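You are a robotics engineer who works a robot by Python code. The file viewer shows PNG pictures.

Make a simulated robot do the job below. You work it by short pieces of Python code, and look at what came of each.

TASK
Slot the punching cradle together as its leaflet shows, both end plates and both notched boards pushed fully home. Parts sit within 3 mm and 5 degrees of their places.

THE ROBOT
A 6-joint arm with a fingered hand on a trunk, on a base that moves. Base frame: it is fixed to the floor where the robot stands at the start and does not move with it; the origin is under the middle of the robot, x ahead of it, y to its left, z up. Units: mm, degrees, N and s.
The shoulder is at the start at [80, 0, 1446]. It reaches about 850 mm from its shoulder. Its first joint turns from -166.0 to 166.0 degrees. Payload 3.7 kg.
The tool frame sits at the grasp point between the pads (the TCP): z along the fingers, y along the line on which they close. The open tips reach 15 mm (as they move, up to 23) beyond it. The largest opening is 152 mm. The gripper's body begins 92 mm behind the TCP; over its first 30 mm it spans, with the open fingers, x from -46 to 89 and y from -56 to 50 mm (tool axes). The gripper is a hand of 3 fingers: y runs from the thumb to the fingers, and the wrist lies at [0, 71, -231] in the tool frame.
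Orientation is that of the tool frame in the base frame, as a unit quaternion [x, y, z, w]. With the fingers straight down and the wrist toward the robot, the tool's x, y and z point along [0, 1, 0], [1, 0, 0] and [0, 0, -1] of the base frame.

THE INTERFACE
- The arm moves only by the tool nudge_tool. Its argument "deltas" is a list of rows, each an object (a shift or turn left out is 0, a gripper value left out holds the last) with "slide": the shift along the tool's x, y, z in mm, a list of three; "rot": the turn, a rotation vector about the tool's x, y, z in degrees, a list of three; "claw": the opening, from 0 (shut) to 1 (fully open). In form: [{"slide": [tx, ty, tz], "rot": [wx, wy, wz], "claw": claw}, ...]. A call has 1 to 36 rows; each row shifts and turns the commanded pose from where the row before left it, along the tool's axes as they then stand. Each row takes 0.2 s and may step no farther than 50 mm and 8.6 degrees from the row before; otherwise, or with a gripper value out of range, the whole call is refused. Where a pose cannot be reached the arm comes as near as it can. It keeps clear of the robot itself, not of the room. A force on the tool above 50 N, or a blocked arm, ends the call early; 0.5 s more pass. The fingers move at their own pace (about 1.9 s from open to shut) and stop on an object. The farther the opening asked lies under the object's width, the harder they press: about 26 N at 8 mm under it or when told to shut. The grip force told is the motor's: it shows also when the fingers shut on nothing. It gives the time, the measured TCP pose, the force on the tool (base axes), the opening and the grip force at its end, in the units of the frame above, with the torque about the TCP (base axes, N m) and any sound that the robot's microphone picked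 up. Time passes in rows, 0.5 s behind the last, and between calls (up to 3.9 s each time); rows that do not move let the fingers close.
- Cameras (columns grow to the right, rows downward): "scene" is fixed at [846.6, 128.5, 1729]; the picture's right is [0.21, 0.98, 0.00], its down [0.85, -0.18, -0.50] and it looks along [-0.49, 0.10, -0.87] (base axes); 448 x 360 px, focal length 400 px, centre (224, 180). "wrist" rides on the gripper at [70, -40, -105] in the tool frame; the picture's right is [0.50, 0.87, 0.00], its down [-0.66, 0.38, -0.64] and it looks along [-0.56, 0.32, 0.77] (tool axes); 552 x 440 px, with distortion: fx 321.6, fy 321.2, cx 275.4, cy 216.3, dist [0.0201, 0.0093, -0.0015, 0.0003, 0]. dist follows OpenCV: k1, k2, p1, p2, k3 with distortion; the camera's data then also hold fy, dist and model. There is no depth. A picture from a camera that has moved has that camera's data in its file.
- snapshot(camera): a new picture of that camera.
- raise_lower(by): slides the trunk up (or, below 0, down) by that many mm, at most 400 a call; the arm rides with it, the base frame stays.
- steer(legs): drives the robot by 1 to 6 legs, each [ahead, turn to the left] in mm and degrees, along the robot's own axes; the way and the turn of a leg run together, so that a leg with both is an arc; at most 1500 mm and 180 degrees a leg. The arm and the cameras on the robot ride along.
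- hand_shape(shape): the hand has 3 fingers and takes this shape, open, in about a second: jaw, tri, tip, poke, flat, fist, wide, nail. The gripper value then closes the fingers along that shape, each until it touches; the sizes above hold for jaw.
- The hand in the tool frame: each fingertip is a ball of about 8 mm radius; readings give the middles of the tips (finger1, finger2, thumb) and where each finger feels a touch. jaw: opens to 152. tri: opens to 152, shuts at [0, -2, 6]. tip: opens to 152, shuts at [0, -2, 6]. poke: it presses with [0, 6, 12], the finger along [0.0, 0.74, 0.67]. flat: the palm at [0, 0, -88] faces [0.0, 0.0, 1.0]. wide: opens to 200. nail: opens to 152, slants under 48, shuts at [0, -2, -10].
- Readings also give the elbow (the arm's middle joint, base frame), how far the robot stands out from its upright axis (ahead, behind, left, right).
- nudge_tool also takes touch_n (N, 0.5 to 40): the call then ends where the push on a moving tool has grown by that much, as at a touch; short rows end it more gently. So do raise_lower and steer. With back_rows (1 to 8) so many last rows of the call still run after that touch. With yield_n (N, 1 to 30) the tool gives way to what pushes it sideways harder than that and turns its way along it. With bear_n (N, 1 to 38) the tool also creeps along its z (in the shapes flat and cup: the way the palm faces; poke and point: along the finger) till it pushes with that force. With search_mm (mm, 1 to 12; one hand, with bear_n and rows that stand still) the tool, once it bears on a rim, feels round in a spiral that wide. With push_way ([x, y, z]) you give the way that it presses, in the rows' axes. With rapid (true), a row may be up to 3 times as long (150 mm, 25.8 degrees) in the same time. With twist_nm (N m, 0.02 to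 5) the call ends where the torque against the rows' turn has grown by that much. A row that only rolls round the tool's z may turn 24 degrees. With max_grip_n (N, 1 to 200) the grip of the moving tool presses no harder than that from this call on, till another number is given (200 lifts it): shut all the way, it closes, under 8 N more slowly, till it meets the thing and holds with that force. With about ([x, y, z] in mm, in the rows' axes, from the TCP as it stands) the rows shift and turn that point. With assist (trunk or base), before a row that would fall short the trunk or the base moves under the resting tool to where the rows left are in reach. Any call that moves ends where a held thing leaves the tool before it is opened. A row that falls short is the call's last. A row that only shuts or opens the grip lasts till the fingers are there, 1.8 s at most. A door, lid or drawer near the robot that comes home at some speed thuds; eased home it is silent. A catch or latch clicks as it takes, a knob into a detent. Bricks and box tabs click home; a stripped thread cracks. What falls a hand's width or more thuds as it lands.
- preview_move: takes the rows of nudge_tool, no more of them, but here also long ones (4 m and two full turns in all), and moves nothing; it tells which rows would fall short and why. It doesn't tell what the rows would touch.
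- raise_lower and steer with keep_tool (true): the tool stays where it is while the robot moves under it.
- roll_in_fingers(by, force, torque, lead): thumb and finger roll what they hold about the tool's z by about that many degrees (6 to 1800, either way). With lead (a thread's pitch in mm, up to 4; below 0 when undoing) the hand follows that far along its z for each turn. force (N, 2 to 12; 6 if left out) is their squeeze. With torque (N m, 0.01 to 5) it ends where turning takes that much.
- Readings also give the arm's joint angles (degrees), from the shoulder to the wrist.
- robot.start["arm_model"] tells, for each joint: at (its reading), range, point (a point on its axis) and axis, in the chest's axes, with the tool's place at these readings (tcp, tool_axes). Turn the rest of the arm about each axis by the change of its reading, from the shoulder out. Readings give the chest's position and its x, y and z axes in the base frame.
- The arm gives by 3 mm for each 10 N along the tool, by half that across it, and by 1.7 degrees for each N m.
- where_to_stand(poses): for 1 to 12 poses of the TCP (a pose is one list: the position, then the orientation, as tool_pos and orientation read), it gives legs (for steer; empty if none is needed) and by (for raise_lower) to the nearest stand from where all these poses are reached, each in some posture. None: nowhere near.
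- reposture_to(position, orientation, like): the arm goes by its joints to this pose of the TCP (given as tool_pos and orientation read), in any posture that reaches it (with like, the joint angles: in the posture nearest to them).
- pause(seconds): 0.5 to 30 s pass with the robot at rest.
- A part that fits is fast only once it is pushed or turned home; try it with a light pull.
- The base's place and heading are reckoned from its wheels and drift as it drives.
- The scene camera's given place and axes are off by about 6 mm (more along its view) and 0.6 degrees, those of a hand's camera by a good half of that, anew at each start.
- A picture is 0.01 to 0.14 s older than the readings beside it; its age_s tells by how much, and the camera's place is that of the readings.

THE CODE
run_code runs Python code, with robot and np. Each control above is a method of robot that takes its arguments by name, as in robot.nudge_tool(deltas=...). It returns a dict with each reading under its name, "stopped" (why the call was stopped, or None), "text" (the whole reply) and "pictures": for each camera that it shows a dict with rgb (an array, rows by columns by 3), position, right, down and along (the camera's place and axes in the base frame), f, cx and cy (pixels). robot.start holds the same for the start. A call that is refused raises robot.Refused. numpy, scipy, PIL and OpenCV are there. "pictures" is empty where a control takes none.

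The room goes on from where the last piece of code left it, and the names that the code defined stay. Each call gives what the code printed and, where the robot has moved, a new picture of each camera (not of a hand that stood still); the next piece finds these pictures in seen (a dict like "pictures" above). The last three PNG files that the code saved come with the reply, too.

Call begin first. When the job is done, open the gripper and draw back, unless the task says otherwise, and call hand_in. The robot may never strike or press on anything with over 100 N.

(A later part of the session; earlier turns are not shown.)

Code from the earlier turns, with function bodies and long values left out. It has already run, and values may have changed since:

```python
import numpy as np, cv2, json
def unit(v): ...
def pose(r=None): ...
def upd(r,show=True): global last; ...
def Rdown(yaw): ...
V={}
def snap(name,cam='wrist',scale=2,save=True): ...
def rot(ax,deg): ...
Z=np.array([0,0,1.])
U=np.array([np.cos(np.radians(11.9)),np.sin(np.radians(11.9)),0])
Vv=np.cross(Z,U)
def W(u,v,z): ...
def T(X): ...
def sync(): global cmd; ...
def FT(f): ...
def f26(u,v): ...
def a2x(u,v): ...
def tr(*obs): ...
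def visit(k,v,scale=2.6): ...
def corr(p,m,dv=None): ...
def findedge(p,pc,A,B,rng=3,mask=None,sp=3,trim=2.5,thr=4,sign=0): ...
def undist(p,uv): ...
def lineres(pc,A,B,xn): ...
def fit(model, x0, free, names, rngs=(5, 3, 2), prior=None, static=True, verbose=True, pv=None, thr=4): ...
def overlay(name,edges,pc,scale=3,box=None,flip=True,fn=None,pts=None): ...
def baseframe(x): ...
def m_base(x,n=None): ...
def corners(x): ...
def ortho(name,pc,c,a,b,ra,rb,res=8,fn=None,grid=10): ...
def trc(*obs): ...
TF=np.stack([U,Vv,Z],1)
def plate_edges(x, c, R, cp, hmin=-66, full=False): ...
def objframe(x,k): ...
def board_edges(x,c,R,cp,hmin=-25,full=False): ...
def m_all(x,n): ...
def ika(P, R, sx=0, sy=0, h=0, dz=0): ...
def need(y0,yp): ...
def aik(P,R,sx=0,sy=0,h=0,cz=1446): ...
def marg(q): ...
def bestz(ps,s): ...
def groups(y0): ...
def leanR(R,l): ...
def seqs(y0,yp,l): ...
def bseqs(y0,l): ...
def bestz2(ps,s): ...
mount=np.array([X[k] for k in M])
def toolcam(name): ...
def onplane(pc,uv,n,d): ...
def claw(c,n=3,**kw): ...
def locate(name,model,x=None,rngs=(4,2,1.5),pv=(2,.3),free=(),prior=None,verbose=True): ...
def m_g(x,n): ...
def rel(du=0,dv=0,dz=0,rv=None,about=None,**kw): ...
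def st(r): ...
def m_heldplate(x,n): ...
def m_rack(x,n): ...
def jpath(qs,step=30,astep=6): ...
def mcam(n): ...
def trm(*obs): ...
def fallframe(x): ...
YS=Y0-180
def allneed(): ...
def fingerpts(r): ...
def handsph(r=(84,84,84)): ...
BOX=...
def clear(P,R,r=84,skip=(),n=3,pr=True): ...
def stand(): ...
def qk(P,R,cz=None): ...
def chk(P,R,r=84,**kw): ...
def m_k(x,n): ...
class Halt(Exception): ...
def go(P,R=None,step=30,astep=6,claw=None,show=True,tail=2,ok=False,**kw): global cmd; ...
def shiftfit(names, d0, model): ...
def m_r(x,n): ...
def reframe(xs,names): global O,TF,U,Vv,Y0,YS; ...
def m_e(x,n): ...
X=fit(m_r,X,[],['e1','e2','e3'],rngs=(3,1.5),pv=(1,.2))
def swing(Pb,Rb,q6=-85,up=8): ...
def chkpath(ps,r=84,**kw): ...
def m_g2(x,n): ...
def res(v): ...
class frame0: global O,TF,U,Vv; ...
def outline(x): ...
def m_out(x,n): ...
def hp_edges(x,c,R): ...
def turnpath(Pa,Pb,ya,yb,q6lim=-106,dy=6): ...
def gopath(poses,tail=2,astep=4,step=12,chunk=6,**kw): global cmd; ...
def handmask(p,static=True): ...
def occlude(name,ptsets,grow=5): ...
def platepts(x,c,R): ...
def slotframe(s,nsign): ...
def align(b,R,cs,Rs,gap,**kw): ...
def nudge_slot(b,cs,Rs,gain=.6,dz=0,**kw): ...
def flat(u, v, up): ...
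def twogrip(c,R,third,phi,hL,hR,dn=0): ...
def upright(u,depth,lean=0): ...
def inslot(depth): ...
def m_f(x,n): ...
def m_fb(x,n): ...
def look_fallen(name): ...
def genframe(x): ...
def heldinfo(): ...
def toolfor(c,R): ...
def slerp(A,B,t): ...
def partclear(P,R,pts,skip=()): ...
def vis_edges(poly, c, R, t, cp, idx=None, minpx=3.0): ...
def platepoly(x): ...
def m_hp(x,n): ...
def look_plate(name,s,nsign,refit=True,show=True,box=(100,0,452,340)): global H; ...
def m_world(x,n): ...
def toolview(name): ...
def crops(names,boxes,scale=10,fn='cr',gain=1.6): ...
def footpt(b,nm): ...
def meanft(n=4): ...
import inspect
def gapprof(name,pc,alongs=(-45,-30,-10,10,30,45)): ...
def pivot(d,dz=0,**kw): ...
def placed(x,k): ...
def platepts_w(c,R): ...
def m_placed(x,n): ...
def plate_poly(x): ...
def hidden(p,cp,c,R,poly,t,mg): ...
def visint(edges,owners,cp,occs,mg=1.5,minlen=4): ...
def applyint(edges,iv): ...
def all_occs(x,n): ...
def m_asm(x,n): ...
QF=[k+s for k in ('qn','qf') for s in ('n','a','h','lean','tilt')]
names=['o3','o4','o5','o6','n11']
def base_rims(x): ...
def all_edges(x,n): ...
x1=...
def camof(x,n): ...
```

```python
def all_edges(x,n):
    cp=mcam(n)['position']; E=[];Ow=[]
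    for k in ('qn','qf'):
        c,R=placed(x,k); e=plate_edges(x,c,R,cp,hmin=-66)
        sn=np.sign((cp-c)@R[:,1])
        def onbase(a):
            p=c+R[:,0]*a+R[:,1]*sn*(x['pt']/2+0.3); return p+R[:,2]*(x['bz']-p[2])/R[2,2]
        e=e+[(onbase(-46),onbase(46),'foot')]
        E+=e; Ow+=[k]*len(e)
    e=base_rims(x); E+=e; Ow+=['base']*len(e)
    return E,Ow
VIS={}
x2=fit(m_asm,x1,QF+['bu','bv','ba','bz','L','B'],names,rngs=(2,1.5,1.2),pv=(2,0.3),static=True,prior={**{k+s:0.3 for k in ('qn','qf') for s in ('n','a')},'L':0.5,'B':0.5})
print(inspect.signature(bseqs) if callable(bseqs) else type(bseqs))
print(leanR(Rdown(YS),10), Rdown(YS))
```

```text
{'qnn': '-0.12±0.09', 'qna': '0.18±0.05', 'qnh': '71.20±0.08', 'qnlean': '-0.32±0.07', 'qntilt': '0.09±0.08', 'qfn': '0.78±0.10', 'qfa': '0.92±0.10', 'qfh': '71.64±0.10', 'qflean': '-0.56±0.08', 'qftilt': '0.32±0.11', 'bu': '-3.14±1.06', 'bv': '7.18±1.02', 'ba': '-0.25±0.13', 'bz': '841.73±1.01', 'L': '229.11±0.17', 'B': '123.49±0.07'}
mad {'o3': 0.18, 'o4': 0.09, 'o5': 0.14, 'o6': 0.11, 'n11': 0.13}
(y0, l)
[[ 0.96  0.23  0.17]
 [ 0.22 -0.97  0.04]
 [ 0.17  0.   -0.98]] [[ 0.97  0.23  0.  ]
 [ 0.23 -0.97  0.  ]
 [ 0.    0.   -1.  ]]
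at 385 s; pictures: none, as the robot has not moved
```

```python
for k in QF+['bu','bv','ba','bz','L','B']: X[k]=x2[k]
X.update(qfn=0.3,qfa=0.6,qflean=-0.2,qftilt=0.15,qnh=71.1,qfh=71.4)
def apex(x=None):
    x=x or X
    A=[]
    for k in ('qn','qf'):
        c,R=placed(x,k); A.append(c-R[:,2]*x['pa'])
    return A
def boardgoal(side,out=0,x=None,top=80.8):
    # frame of seated board: c = top-edge middle, R columns = (length +U, normal, up along slot)
    A=apex(x); a=unit(A[1]-A[0]); m=(A[0]+A[1])/2
    v=unit(np.cross(Z,a)); z=np.cross(a,v)
    h=unit(side*v+z)
    return m+h*(top+out),np.stack([a,np.cross(h,a),h],1)
print([T(p) for p in apex()])
def toolstd(c,Rb,depth=14,off=-4,lean=0):
    # tool x = board a, tool z = -h ; board mid-plane at tool y=off
    R=np.stack([Rb[:,0],-Rb[:,1],-Rb[:,2]],1)
    P=c-Rb[:,2]*depth-R[:,1]*off
    return P,leanR(R,lean)
for cz in (1320,1350,1380,1410):
  for lean in (0,10,-10):
    row=[]
    for k in ('d1','d2'):
        c,Rb=objframe(X,k)
        for up in (0,45,120):
            P,R=toolstd(c+Z*up,Rb,lean=lean); row.append(round(marg(qk(P,R,cz))))
    row.append('|')
    for side in (1,-1):
        for out in (0,70,110):
            P,R=toolstd(*boardgoal(side,out),lean=lean); row.append(round(marg(qk(P,R,cz))))
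        row.append('|')
    print(cz,lean,row)
for side in (1,-1):
    for out in (0,70):
        chk(*toolstd(*boardgoal(side,out)),r=21)
for k in ('d1','d2'):
    chk(*toolstd(*objframe(X,k)),r=21,skip=(k,k+'b'))
```

```text
[array([-87.97,   7.7 , 858.69]), array([ 81.72,   7.37, 858.99])]
1320 0 [16, 19, 20, 9, 14, 18, '|', 11, 3, -99, '|', 18, 11, 7, '|']
1320 10 [22, 25, 21, 17, 20, 24, '|', 13, 12, 9, '|', 25, 17, 13, '|']
1320 -10 [6, 11, 15, -99, 1, 9, '|', -99, -99, -99, '|', 11, 5, 2, '|']
1350 0 [13, 17, 21, 4, 11, 17, '|', 7, -99, -99, '|', 18, 11, 7, '|']
1350 10 [19, 23, 25, 14, 18, 23, '|', 16, 11, 6, '|', 25, 17, 13, '|']
1350 -10 [-3, 8, 14, -99, -99, 7, '|', -99, -99, -99, '|', 12, 5, 1, '|']
1380 0 [8, 14, 20, -99, 7, 15, '|', 0, -99, -99, '|', 19, 11, 7, '|']
1380 10 [16, 21, 26, 9, 15, 21, '|', 12, 7, 1, '|', 26, 18, 13, '|']
1380 -10 [-99, 3, 12, -99, -99, 4, '|', -99, -99, -99, '|', 13, 5, 2, '|']
1410 0 [1, 11, 18, -99, 0, 12, '|', -99, -99, -99, '|', 17, 12, 7, '|']
1410 10 [12, 18, 24, 3, 12, 19, '|', 7, 1, -99, '|', 23, 18, 13, '|']
1410 -10 [-99, -99, 9, -99, -99, -4, '|', -99, -99, -99, '|', 7, 6, 2, '|']
q [ -8.  54.   0.  25.  -4. -82. 134.] m -0 clear [(38.5, 'base', 'th'), (39.5, 'pn', 'f2'), (39.7, 'pf', 'f1')]
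q None m -99 clear [(44.9, 'd1', 'th'), (73.0, 'd1b', 'th'), (76.9, 'pn', 'f2')]
q [ 42.  18.   0.  68.  85. -96.  86.] m 19 clear [(40.5, 'base', 'f2'), (41.0, 'pn', 'f2'), (41.3, 'pf', 'f1')]
q [  49.   19.    0.   78.   87. -104.   96.] m 11 clear [(77.1, 'pn', 'f2'), (77.4, 'pf', 'f1'), (97.9, 'base', 'f2')]
q [ -6.  46.   0.  41.  29. -65. 124.] m 8 clear [(-7.0, 'd2', 'th'), (33.5, 'r2', 'th'), (36.4, 'r3', 'th')]
q None m -99 clear [(-1.9, 'leaf1', 'th'), (-1.9, 'shelf', 'th'), (6.6, 'd1', 'f1')]
at 385 s; pictures: none, as the robot has not moved
```

```python
for r in (8,12,21,45,84):
    print(r)
    for s in handsph(r):
        if s[-1]=='th' or (r==21 and s[-1] not in ('f1','f2')): print('   ',[np.round(a,1) if not isinstance(a,str) else a for a in s])
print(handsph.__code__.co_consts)
```

```text
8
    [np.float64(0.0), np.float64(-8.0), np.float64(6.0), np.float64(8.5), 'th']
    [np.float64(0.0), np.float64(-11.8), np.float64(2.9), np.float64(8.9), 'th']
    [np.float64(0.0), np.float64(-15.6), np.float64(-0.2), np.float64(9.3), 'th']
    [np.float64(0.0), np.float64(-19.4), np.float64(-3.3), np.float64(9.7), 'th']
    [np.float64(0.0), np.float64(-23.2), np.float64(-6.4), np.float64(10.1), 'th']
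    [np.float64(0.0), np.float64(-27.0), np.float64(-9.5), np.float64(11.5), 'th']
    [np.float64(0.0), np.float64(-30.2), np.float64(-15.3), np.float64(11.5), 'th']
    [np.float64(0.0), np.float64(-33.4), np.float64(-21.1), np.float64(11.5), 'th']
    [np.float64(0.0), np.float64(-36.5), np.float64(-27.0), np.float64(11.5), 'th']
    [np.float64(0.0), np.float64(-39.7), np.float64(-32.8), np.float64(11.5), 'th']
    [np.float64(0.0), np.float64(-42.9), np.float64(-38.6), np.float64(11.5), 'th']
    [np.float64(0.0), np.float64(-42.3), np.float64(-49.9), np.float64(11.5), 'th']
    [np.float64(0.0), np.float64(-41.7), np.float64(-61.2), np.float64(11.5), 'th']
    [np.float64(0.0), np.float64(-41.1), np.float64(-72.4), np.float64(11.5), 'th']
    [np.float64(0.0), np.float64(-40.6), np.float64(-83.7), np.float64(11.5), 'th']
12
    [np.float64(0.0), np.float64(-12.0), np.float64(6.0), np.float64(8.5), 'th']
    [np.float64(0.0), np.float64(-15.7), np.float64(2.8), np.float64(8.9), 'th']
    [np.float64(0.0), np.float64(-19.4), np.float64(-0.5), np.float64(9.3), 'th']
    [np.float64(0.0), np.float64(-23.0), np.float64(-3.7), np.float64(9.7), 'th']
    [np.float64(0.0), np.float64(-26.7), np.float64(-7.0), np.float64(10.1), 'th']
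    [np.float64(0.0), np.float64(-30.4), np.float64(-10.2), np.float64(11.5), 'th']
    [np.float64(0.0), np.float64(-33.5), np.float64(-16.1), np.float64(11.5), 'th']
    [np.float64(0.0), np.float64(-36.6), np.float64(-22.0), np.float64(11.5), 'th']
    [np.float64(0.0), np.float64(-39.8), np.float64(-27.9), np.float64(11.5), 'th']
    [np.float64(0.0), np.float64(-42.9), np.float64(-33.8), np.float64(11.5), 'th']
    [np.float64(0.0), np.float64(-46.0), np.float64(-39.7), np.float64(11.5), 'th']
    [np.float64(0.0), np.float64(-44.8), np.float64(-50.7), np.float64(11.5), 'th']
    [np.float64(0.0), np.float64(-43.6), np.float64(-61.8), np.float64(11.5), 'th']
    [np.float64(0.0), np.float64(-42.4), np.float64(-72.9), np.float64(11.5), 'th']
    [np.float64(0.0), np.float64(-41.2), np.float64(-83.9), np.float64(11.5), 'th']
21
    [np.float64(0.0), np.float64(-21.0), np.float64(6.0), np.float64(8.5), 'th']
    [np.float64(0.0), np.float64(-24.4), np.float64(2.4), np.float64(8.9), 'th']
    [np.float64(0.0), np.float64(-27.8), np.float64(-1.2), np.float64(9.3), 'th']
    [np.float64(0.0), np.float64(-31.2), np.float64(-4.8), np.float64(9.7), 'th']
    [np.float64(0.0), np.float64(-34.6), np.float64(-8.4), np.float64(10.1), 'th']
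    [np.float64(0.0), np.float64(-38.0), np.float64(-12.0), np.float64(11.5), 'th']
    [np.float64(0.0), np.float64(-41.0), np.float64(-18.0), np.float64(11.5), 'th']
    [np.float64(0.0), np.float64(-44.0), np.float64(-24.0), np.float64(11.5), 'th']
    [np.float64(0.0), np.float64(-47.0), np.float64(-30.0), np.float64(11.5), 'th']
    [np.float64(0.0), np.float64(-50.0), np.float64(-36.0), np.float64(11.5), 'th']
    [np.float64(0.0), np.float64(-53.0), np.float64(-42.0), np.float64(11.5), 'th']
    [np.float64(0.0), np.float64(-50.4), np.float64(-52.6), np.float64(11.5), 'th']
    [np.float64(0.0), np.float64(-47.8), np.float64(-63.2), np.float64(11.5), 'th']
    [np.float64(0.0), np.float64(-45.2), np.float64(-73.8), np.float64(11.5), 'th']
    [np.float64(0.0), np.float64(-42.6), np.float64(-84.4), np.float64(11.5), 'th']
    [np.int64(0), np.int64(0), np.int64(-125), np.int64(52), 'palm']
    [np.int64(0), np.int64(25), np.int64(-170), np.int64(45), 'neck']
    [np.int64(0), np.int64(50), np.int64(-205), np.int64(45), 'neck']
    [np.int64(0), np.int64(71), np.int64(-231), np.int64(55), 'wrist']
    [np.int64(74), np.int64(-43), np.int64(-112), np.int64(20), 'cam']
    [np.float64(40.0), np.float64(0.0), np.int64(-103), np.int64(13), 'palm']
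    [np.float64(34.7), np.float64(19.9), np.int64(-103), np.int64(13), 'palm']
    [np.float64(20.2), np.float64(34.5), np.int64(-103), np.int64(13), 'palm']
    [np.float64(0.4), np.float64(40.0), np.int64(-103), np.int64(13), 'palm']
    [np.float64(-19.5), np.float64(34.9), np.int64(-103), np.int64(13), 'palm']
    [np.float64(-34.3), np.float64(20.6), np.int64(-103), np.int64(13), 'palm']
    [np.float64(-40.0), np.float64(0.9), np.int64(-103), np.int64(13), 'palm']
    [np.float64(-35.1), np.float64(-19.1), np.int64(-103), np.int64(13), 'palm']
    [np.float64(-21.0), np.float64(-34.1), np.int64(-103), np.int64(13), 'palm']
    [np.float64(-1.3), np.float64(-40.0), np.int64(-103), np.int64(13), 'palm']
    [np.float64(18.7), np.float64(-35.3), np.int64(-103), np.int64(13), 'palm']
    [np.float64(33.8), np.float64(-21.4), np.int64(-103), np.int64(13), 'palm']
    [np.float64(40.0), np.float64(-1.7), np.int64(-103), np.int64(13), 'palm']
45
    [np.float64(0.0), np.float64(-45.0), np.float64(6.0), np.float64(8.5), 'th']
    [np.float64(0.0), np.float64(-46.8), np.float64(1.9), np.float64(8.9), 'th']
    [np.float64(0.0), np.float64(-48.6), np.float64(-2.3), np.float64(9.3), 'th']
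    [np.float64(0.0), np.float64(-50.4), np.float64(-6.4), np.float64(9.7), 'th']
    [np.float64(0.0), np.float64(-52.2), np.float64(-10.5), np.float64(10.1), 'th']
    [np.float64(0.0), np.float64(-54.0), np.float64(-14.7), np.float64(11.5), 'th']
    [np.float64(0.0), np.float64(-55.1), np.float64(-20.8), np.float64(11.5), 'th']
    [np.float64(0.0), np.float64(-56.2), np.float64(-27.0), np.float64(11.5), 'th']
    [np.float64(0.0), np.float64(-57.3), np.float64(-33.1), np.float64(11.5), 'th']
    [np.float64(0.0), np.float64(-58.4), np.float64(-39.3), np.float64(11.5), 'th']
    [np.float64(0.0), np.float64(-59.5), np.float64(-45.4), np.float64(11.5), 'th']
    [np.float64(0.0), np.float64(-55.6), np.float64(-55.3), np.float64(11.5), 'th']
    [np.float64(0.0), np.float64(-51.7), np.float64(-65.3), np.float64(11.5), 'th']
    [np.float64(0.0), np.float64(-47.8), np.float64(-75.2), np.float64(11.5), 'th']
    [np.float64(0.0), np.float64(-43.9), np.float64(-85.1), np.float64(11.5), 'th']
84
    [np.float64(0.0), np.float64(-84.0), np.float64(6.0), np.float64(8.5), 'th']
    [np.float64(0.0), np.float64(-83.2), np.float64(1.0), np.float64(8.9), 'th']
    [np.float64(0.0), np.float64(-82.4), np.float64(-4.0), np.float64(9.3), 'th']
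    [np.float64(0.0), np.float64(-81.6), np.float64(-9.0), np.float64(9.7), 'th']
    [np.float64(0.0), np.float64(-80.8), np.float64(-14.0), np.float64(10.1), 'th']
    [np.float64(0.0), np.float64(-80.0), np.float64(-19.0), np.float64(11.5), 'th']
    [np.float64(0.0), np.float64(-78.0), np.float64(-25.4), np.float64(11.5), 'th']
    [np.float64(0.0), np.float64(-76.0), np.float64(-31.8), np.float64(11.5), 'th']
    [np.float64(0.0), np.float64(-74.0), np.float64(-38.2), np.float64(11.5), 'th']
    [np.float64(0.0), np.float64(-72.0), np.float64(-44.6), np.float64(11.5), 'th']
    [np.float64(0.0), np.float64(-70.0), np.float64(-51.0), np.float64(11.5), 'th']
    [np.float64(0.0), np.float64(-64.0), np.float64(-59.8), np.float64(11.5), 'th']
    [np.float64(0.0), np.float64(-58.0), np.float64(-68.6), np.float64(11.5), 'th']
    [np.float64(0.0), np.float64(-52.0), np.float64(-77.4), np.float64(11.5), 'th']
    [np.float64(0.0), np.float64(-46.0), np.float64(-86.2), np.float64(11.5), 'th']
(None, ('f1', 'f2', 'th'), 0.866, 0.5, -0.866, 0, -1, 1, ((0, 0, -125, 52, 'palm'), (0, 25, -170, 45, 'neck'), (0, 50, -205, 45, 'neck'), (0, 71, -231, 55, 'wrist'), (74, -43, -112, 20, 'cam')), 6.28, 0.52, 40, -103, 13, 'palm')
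at 385 s; pictures: none, as the robot has not moved
```

```python
def sdboard(P,R,r,c,Rb,H_=76):
    best={}
    for s in handsph(r):
        p=Rb.T@(P+R@np.array(s[:3],float)-c)
        d=np.array([abs(p[0])-109.7,abs(p[1])-2.7,max(p[2],-H_-p[2])])
        dd=np.linalg.norm(np.maximum(d,0))+min(d.max(),0)-s[3]
        best[s[4]]=min(best.get(s[4],1e9),dd)
    return {k:round(float(v),1) for k,v in best.items() if k in('th','f1','f2')}
D1=objframe(X,'d1'); D2=objframe(X,'d2')
print(T(D1[0]),T(D2[0]),TF.T@D1[1])
for r in (21,19):
  for tilt in (0,5,10):
    for depth in (14,10):
        R=rot(U,tilt)@Rdown(YS); 
        pm=D1[0]-D1[1][:,2]*(depth+6)      # board mid-plane at ball height
        off=-(r-8-2.7-2.5)                 # 2.5 mm from thumb
        P=pm-R@np.array([0,off,6])
        print(r,tilt,depth,np.round(TF.T@R[:,2],2),'d1',sdboard(P,R,r,*D1),'d2',sdboard(P,R,r,*D2))
print('Y0 variants')
def toolY0(c,Rb,depth=14,off=-4,lean=0):
    R=np.stack([-Rb[:,0],Rb[:,1],-Rb[:,2]],1)
    P=c-Rb[:,2]*depth-R[:,1]*off
    return P,leanR(R,lean)
for cz in (1260,1320,1380,1440):
  for lean in (0,10,-10):
    row=[]
    for k in ('d1','d2'):
        c,Rb=objframe(X,k)
        for up in (0,45,120):
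            P,R=toolY0(c+Z*up,Rb,lean=lean); row.append(round(marg(qk(P,R,cz))))
    row.append('|')
    for side in (1,-1):
        for out in (0,70,110):
            P,R=toolY0(*boardgoal(side,out),lean=lean); row.append(round(marg(qk(P,R,cz))))
        row.append('|')
    print(cz,lean,row)
```

```text
[ -3.07 201.5  902.36] [ -2.18 246.42 901.91] [[ 1.    0.    0.  ]
 [-0.    1.    0.07]
 [ 0.   -0.07  1.  ]]
21 0 14 [ 0.  0. -1.] d1 {'f1': 7.1, 'f2': 7.1, 'th': 2.0} d2 {'f1': 53.4, 'f2': 53.4, 'th': -0.2}
21 0 10 [ 0.  0. -1.] d1 {'f1': 7.1, 'f2': 7.1, 'th': 2.0} d2 {'f1': 53.1, 'f2': 53.1, 'th': 1.7}
21 5 14 [-0.    0.09 -1.  ] d1 {'f1': 6.9, 'f2': 6.9, 'th': 1.8} d2 {'f1': 53.4, 'f2': 53.3, 'th': 3.1}
21 5 10 [-0.    0.09 -1.  ] d1 {'f1': 6.9, 'f2': 6.9, 'th': 1.8} d2 {'f1': 53.1, 'f2': 53.1, 'th': 4.2}
21 10 14 [-0.    0.17 -0.98] d1 {'f1': 6.6, 'f2': 6.6, 'th': 1.6} d2 {'f1': 53.1, 'f2': 53.1, 'th': 5.9}
21 10 10 [-0.    0.17 -0.98] d1 {'f1': 6.6, 'f2': 6.6, 'th': 1.6} d2 {'f1': 52.9, 'f2': 52.9, 'th': 6.8}
19 0 14 [ 0.  0. -1.] d1 {'f1': 4.1, 'f2': 4.1, 'th': 2.0} d2 {'f1': 50.4, 'f2': 50.4, 'th': -0.6}
19 0 10 [ 0.  0. -1.] d1 {'f1': 4.1, 'f2': 4.1, 'th': 2.0} d2 {'f1': 50.1, 'f2': 50.1, 'th': 1.2}
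19 5 14 [-0.    0.09 -1.  ] d1 {'f1': 3.9, 'f2': 3.9, 'th': 1.8} d2 {'f1': 50.4, 'f2': 50.4, 'th': 2.6}
19 5 10 [-0.    0.09 -1.  ] d1 {'f1': 3.9, 'f2': 3.9, 'th': 1.8} d2 {'f1': 50.1, 'f2': 50.1, 'th': 3.7}
19 10 14 [-0.    0.17 -0.98] d1 {'f1': 3.6, 'f2': 3.6, 'th': 1.6} d2 {'f1': 50.2, 'f2': 50.2, 'th': 5.4}
19 10 10 [-0.    0.17 -0.98] d1 {'f1': 3.6, 'f2': 3.6, 'th': 1.6} d2 {'f1': 49.9, 'f2': 49.9, 'th': 6.3}
Y0 variants
1260 0 [-99, -99, -99, -99, -99, -99, '|', -99, -99, -99, '|', -16, -26, -31, '|']
1260 10 [-99, -99, -99, -99, -99, -99, '|', -99, -99, -99, '|', -19, -28, -33, '|']
1260 -10 [-99, -99, -99, -99, -99, -99, '|', -99, -99, -99, '|', -13, -23, -29, '|']
1320 0 [-99, -99, -99, -99, -99, -99, '|', -99, -99, -99, '|', -5, -16, -21, '|']
1320 10 [-99, -99, -99, -99, -99, -99, '|', -99, -99, -99, '|', -8, -18, -23, '|']
1320 -10 [-99, -99, -99, -99, -99, -99, '|', -99, -99, -99, '|', -1, -12, -18, '|']
1380 0 [-99, -99, -99, -99, -99, -99, '|', -99, -99, -99, '|', 7, -4, -10, '|']
1380 10 [-99, -99, -99, -99, -99, -99, '|', -99, -99, -99, '|', 4, -7, -13, '|']
1380 -10 [-99, -99, -99, -99, -99, -99, '|', -99, -99, -99, '|', 11, 0, -6, '|']
1440 0 [-99, -99, -99, -99, -99, -99, '|', -99, -99, -99, '|', 19, 8, 2, '|']
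1440 10 [-99, -99, -99, -99, -99, -99, '|', -99, -99, -99, '|', 17, 5, -1, '|']
1440 -10 [-99, -99, -99, -99, -99, -99, '|', -99, -99, -99, '|', 24, 13, 7, '|']
at 385 s; pictures: none, as the robot has not moved
```

```python
LEAN=12
RP=leanR(rot(U,5)@Rdown(YS),LEAN)
print(TF.T@RP)
chk(W(60,30,1010),Rdown(YS),r=78); chk(W(0,120,1040),RP,r=78)
go(W(60,30,1010),Rdown(YS),step=25)
go(W(0,120,1040),RP,step=25)
r=robot.raise_lower(by=-50); upd(r); sync()
chk(W(2,165,965),RP,r=78)
go(W(2,165,965),RP,step=20)
snap('p1')
chk(W(2,192,935),RP,r=78)
```

```text
[[ 0.98 -0.    0.21]
 [-0.02 -1.    0.08]
 [ 0.21 -0.09 -0.97]]
q [  15.   40.    0.   80.   38. -101.  124.] m 14 clear [(91.2, 'pf', 'f1'), (109.9, 'pn', 'f2'), (127.2, 'd1', 'th')]
q [  1.  32.   0. 101.  30. -94. 133.] m 21 clear [(99.1, 'pn', 'f2'), (117.1, 'leaf2', 'th'), (124.7, 'pf', 'f1')]
uvz [  60.17   31.16 1009.6 ] F [-0.34  0.63  0.1 ] T [-0.   -0.01  0.  ] op 137.4 g 0.0 err [-0.17 -1.16  0.4 ] [ 0.05 -0.58  0.01]  
uvz [   0.3   119.76 1039.3 ] F [ 0.16 -0.06  0.03] T [-0.01  0.   -0.02] op 137.4 g 0.1 err [-0.3   0.24  0.7 ] [-0.13 -0.17 -0.03]  
pos [478.4, 255.9, 988.9] q [0.988, 0.109, 0.097, -0.056] F [0.1, 1.0, -0.1] T [-0.01, -0.02, 0.01] open 137.4 grip 0.0 J [1.4, 31.6, 0.0, 100.2, 29.8, -93.8, 132.9] stopped None {}
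q [ -3.  33.   0.  91.  27. -85. 132.] m 30 clear [(53.6, 'leaf1', 'th'), (55.0, 'd2', 'th'), (63.0, 'shelf', 'th')]
uvz [  2.96 164.35 964.5 ] F [0.12 0.42 0.11] T [ 0.    0.02 -0.02] op 137.4 g 0.0 err [-0.96  0.65  0.5 ] [-0.05 -0.3   0.09]  
q [ -6.  34.   0.  82.  26. -77. 131.] m 29 clear [(26.3, 'leaf1', 'th'), (26.8, 'shelf', 'th'), (31.1, 'd2', 'th')]
at 391 s; pictures: scene, wrist, p1.png
```

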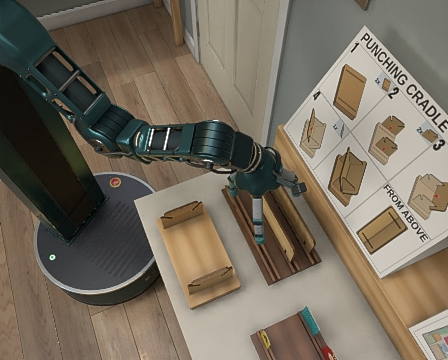

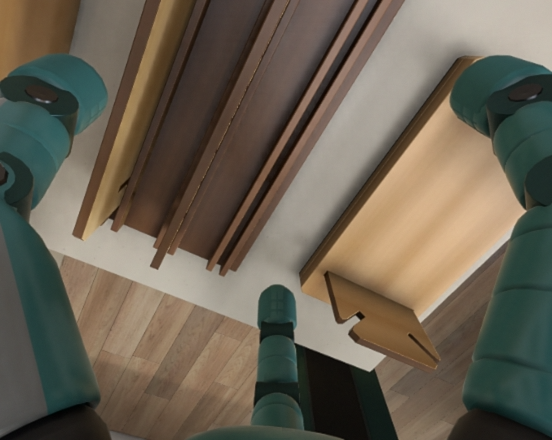

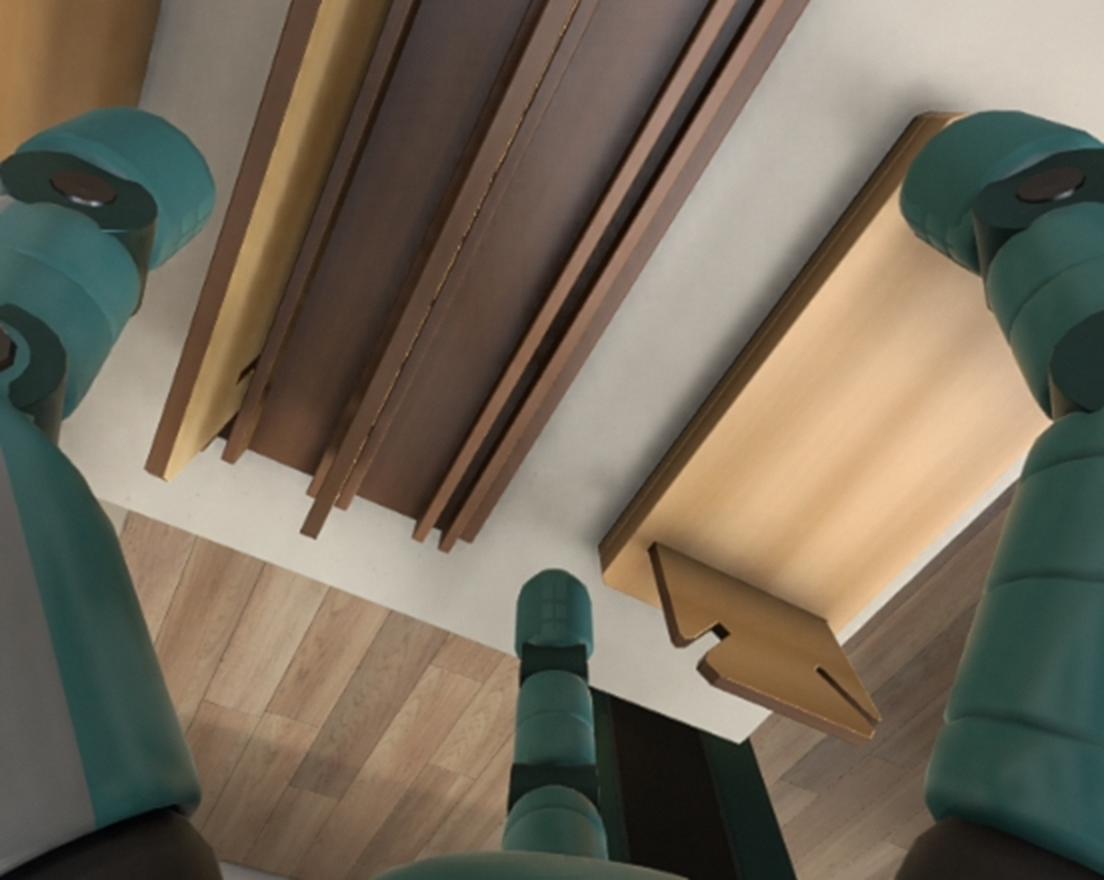

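```python
go(W(2,194,940),RP,step=15)
snap('p2',save=False)
def m_rb(x,n):
    cp=mcam(n)['position']; E=[]
    for k in ('d1','d2'):
        c,R=objframe(x,k); E+=board_edges(x,c,R,cp,hmin=-40)
    return E
print([q[2] for q in m_rb(X,'p2')])
overlay('p1',m_rb(X,'p1')+m_asm(X,'p1'),mcam('p1'),scale=3,box=(40,0,460,390),flip=False)
overlay('p2',m_rb(X,'p2')+m_asm(X,'p2'),mcam('p2'),scale=3,box=(40,0,520,420),flip=False)
```

```text
uvz [  1.02 192.56 939.  ] F [0.15 0.05 0.32] T [0.01 0.01 0.01] op 137.4 g 0.1 err [0.98 1.44 1.  ] [ 0.01 -0.07 -0.13]  
['top', 'topback', 'side', 'side', 'top', 'topback', 'side', 'side']
at 392 s; pictures: scene, wrist, p1o.png, p2o.png
```

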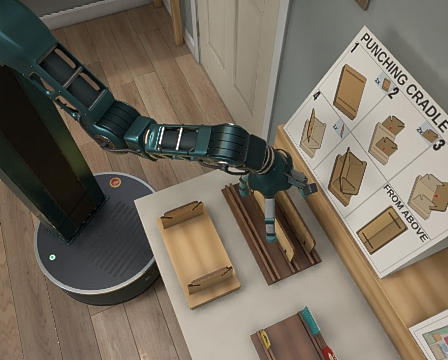

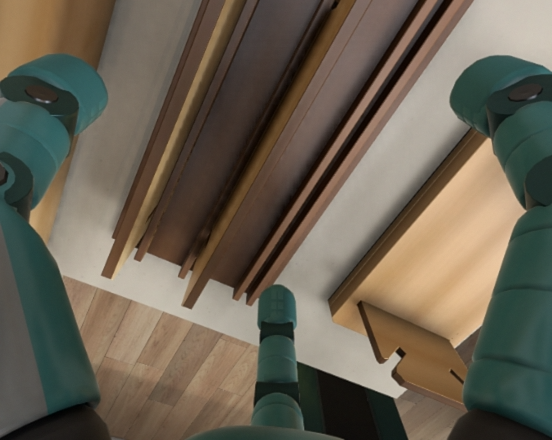

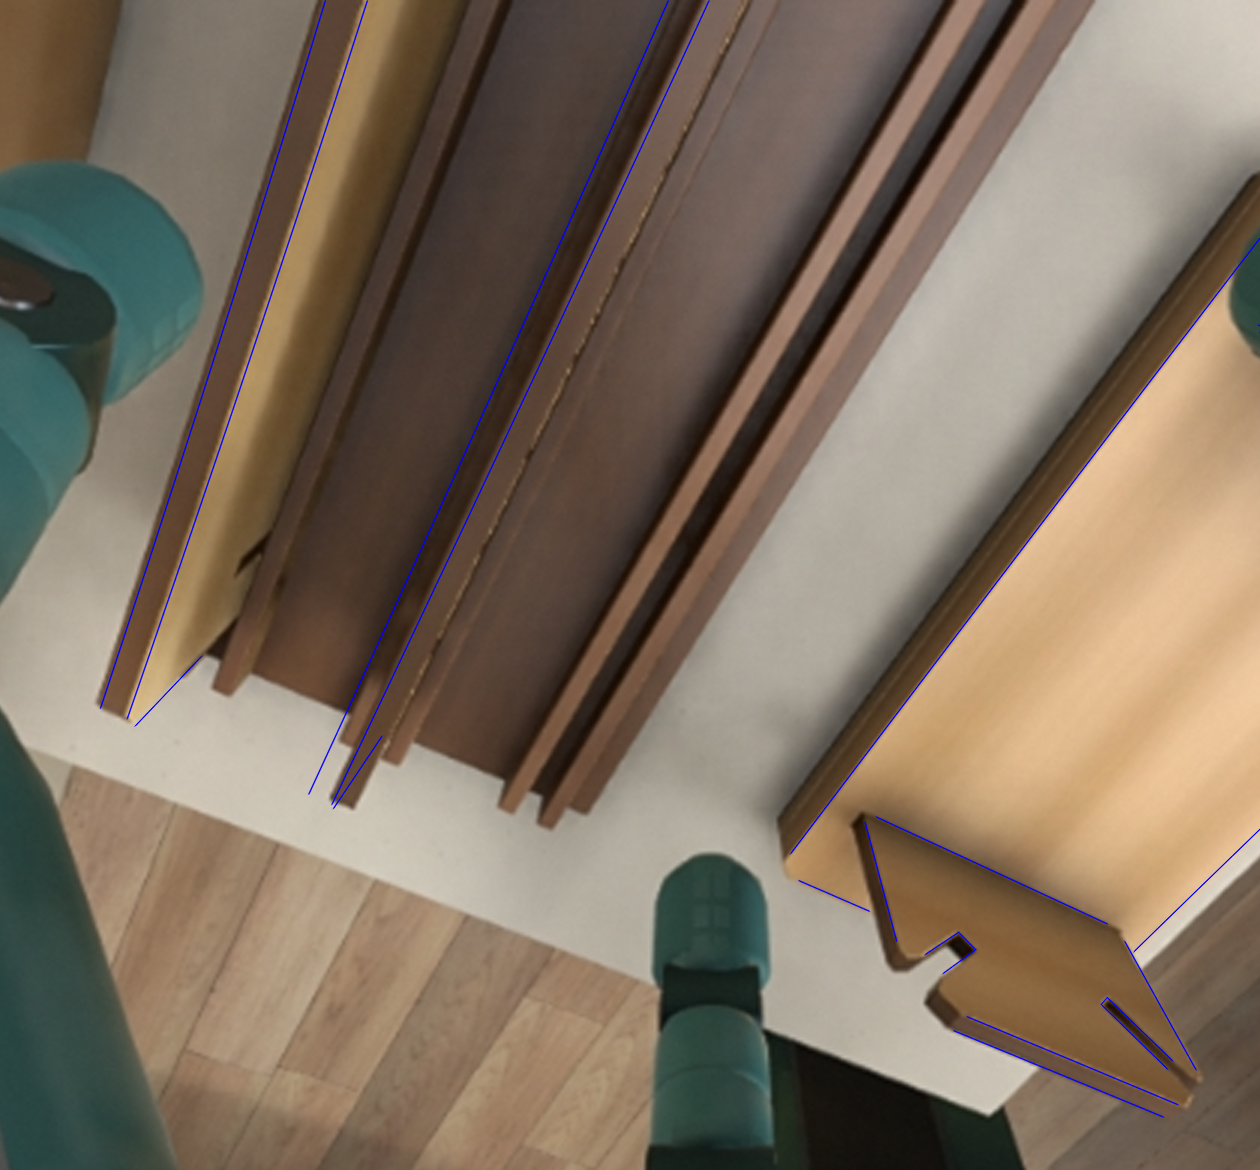

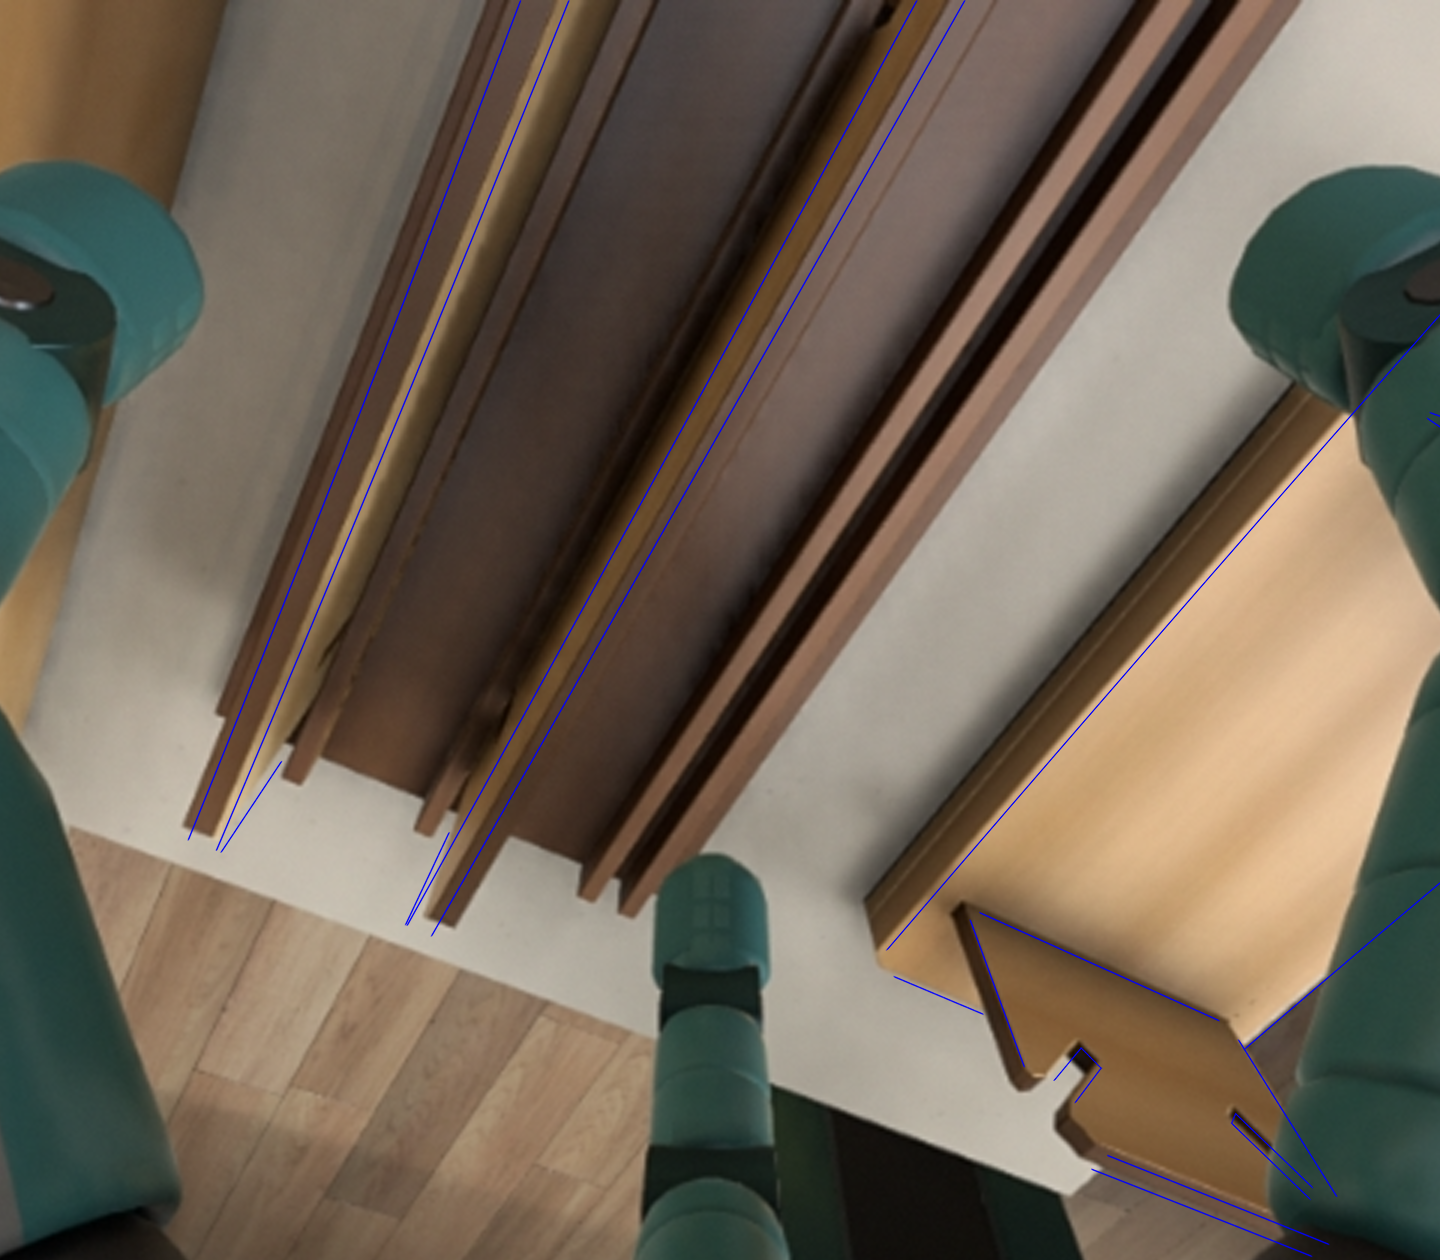

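```python
X.update(d1v=196.3,d1rx=0)
def m_rb(x,n):
    cp=mcam(n)['position']; E=[]
    for k in ('d1','d2'):
        c,R=objframe(x,k); e=board_edges(x,c,R,cp,hmin=-40)
        E+=[q for q in e if q[2] in ('top','topback')]
        p=lambda a,y,h:c+R@np.array([a,y,h])
        if abs((cp-c)@R[:,1])>25: E+=[q for q in e if q[2]=='side' and (q[0]-c)@U<0]
    return E
mm=lambda x,n:m_rb(x,n)+m_asm(x,n)
x3=fit(mm,X,['d1v','d1z','d1rz','d2v','d2z','d2rz'],['p1','p2'],rngs=(4,3,2,1.5),pv=(2,0.3),static=True,prior={'d1z':1,'d2z':1})
print({n:np.round([x3[n+'_%d'%i] for i in range(6)],2) for n in ['p1','p2']})
overlay('p2',mm(x3,'p2'),camof(x3,'p2'),scale=3,box=(40,0,520,420),flip=False)
```

```text
{'d1v': '195.45±0.13', 'd1z': '905.11±0.66', 'd1rz': '-0.21±0.07', 'd2v': '244.84±0.21', 'd2z': '903.04±0.57', 'd2rz': '-0.08±0.08'}
mad {'p1': 0.27, 'p2': 0.14}
{'p1': array([-2.  , -0.68, -2.93, -0.23, -0.16,  0.12]), 'p2': array([-2.56, -4.2 ,  0.46,  0.35,  0.  ,  0.27])}
at 392 s; pictures: p2o.png
```

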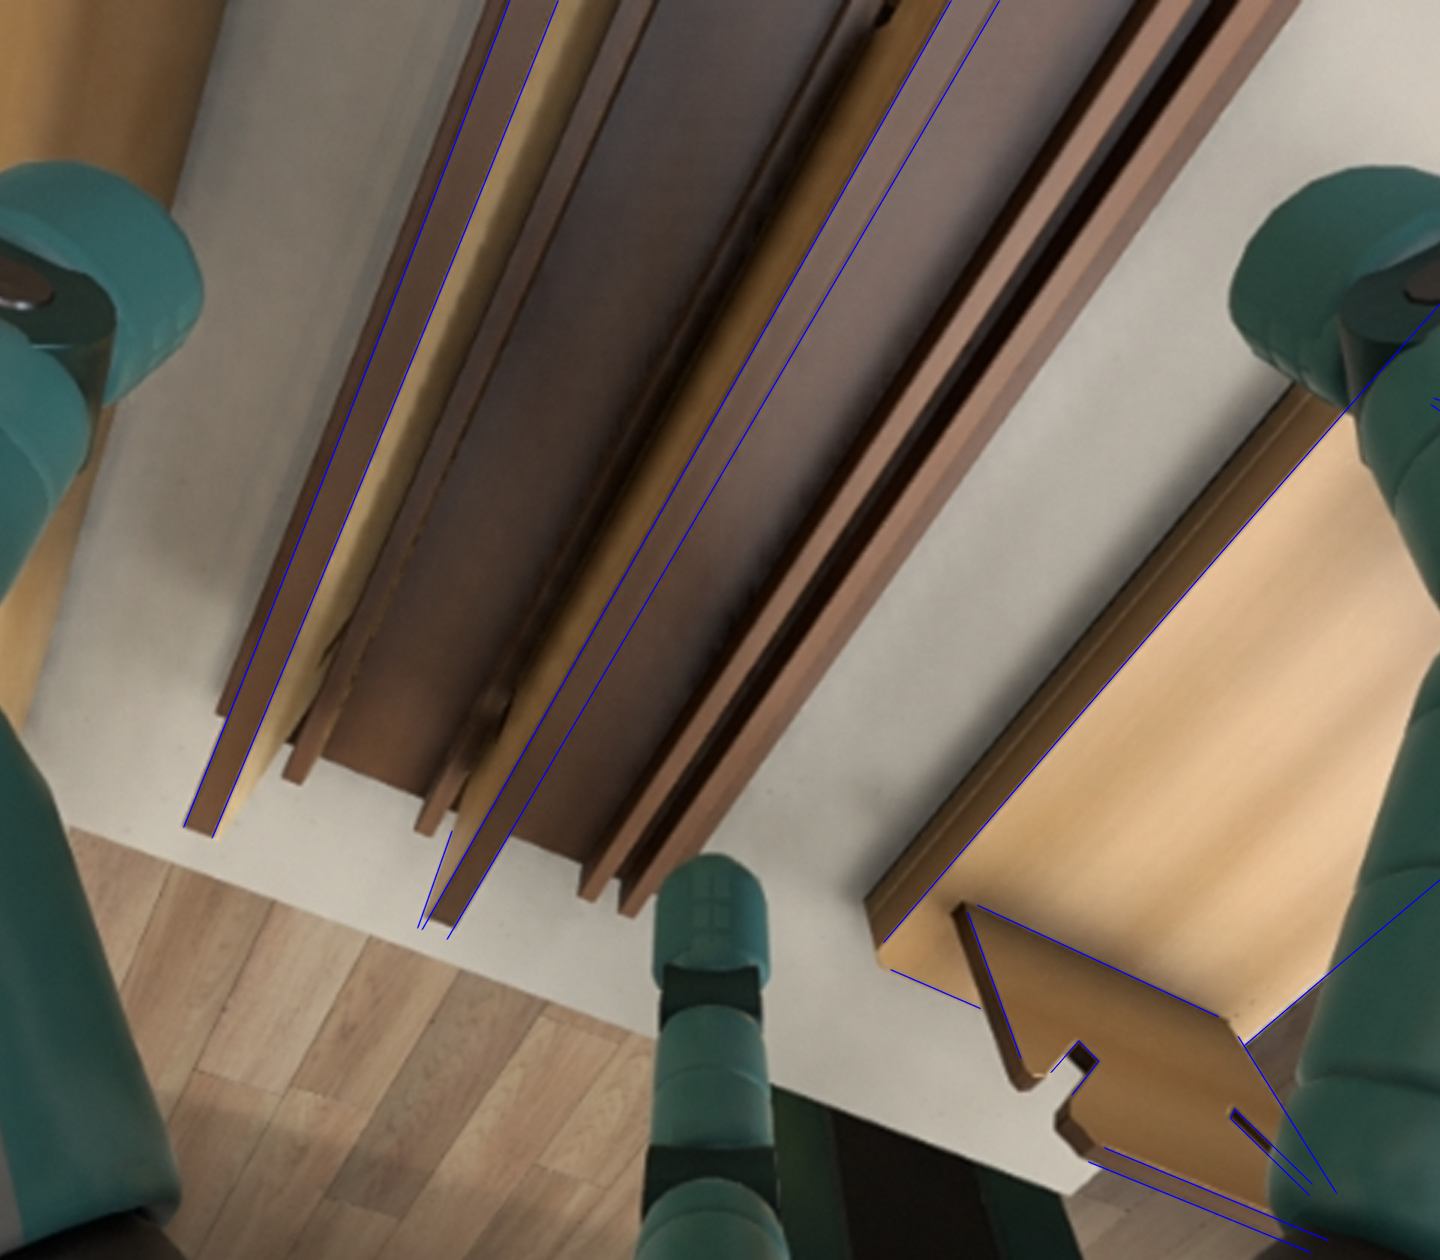

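```python
X.update(d1v=196.2,d1z=902.3,d1rz=-0.21,d1rx=0)
BOX['d1']=(-113,108,193.3,199.1,824,902.5); BOX.pop('d1b',None)
claw(0.15,2)
RP=leanR(rot(U,2)@Rdown(YS),LEAN)
def pickpose(k,R,depth=14,off=-5,da=4):
    c,Rb=objframe(X,k)
    pm=c-Rb[:,2]*(depth+6)+Rb[:,0]*da
    return pm-R@np.array([0,off,6])
PP=pickpose('d1',RP); print(T(PP)); print(sdboard(PP,RP,19.4,*objframe(X,'d1')),sdboard(PP,RP,19.4,*objframe(X,'d2')))
chk(PP,RP,r=19.4,skip=('d1',))
go(PP+Z*38,RP,step=8)
snap('p3',save=False)
def relboard(name,k,x=None):
    x=dict(x or X)
    def m(x,n):
        cp=mcam(n)['position']; E=[]
        for kk in k:
            c,R=objframe(x,kk); E+=[q for q in board_edges(x,c,R,cp,hmin=-40) if q[2] in ('top','topback')]
        return E
    y=fit(m,x,[kk+s for kk in k for s in ('v','rz')],[name],rngs=(5,3,2),static=True)
    overlay(name,m(y,name),mcam(name),scale=3,box=(60,0,460,340),flip=False)
    c,R=objframe(y,k[0]); P_,R_=V[name]['pose'] if 'pose' in V[name] else pose()
    print('board mid-plane in tool y at ball depth',R_.T@(c+R[:,0]*4-R[:,2]*20-(P_-Z*(T(P_)[2]-T(PP)[2]))))
    return y
y=relboard('p3',['d1','d2'])
```

```text
0.15 op 23.6 g 0.0 [[15.8, 8.5, 5.6], [-16.2, 9.5, 5.8], [0.4, -19.8, 5.6]] r [17.94 18.78 19.8 ] F [-0.01 -0.02  0.17] None {}
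[ -0.34 190.99 887.99]
{'f1': 3.6, 'f2': 3.4, 'th': 3.2} {'f1': 53.8, 'f2': 53.6, 'th': 3.0}
q [ -7.  33.   0.  74.  24. -71. 128.] m 25 clear [(2.1, 'd2', 'th'), (29.2, 'r2', 'f2'), (37.4, 'r1', 'f2')]
uvz [  0.9  190.33 924.  ] F [-0.36  0.23 -0.38] T [-0.02  0.01  0.01] op 24.1 g 0.1 err [-1.24  0.66  1.99] [0.14 0.12 0.09]  
{'d1v': '197.40±0.04', 'd1rz': '-0.44±0.04', 'd2v': '247.22±0.03', 'd2rz': '-0.30±0.07'}
mad {'p3': 0.39}
board mid-plane in tool y at ball depth [-1.25 -6.85  5.78]
at 395 s; pictures: scene, wrist, p3o.png
```

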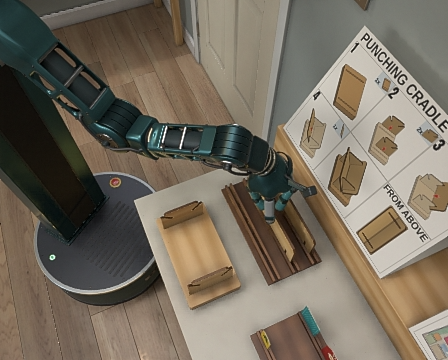

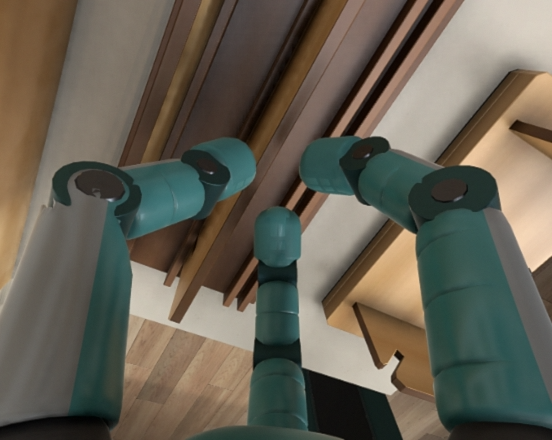

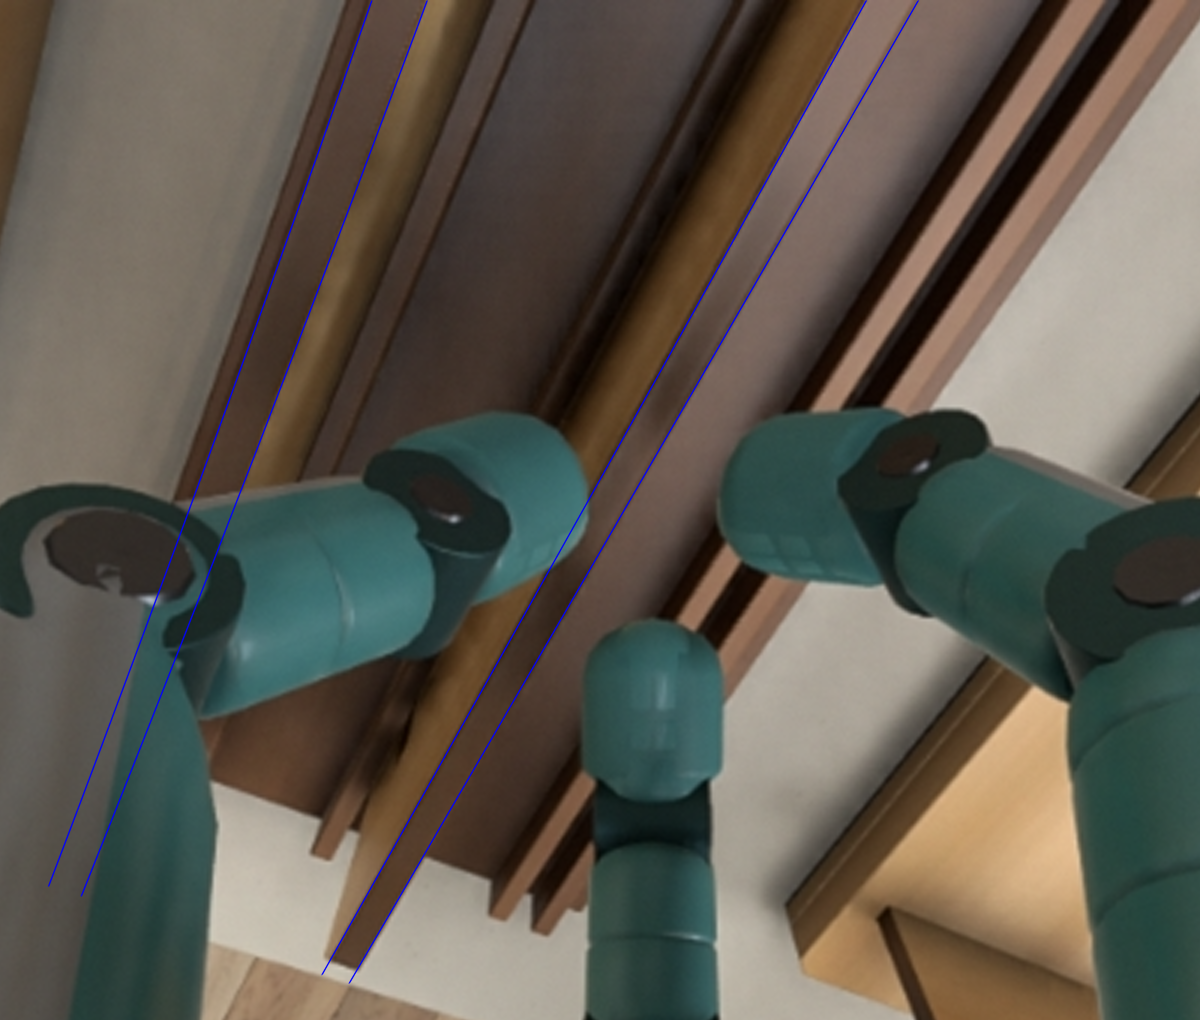

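```python
PP=PP+Vv*0.8
go(PP+Z*14,RP,step=3,touch_n=2)
go(PP,RP,step=2.5,touch_n=2)
print(meanft(2))
snap('p4',save=False)
y=relboard('p4',['d1'],y)
```

```text
uvz [  0.22 190.49 902.9 ] F [ 0.19  0.11 -0.48] T [0.   0.   0.01] op 24.1 g 0.0 err [-0.56  1.3  -0.91] [0.03 0.14 0.08]  
uvz [ -0.52 191.28 888.2 ] F [0.2  0.09 0.04] T [-0.01 -0.01  0.03] op 24.1 g 0.1 err [ 0.18  0.51 -0.21] [0.03 0.14 0.08]  
(array([ 0.08, -0.14,  0.17]), array([-0.01, -0.01,  0.  ]))
{'d1v': '197.33±0.03', 'd1rz': '-0.35±0.03'}
mad {'p4': 0.54}
board mid-plane in tool y at ball depth [ 0.14 -5.83  6.06]
at 400 s; pictures: scene, wrist, p4o.png
```

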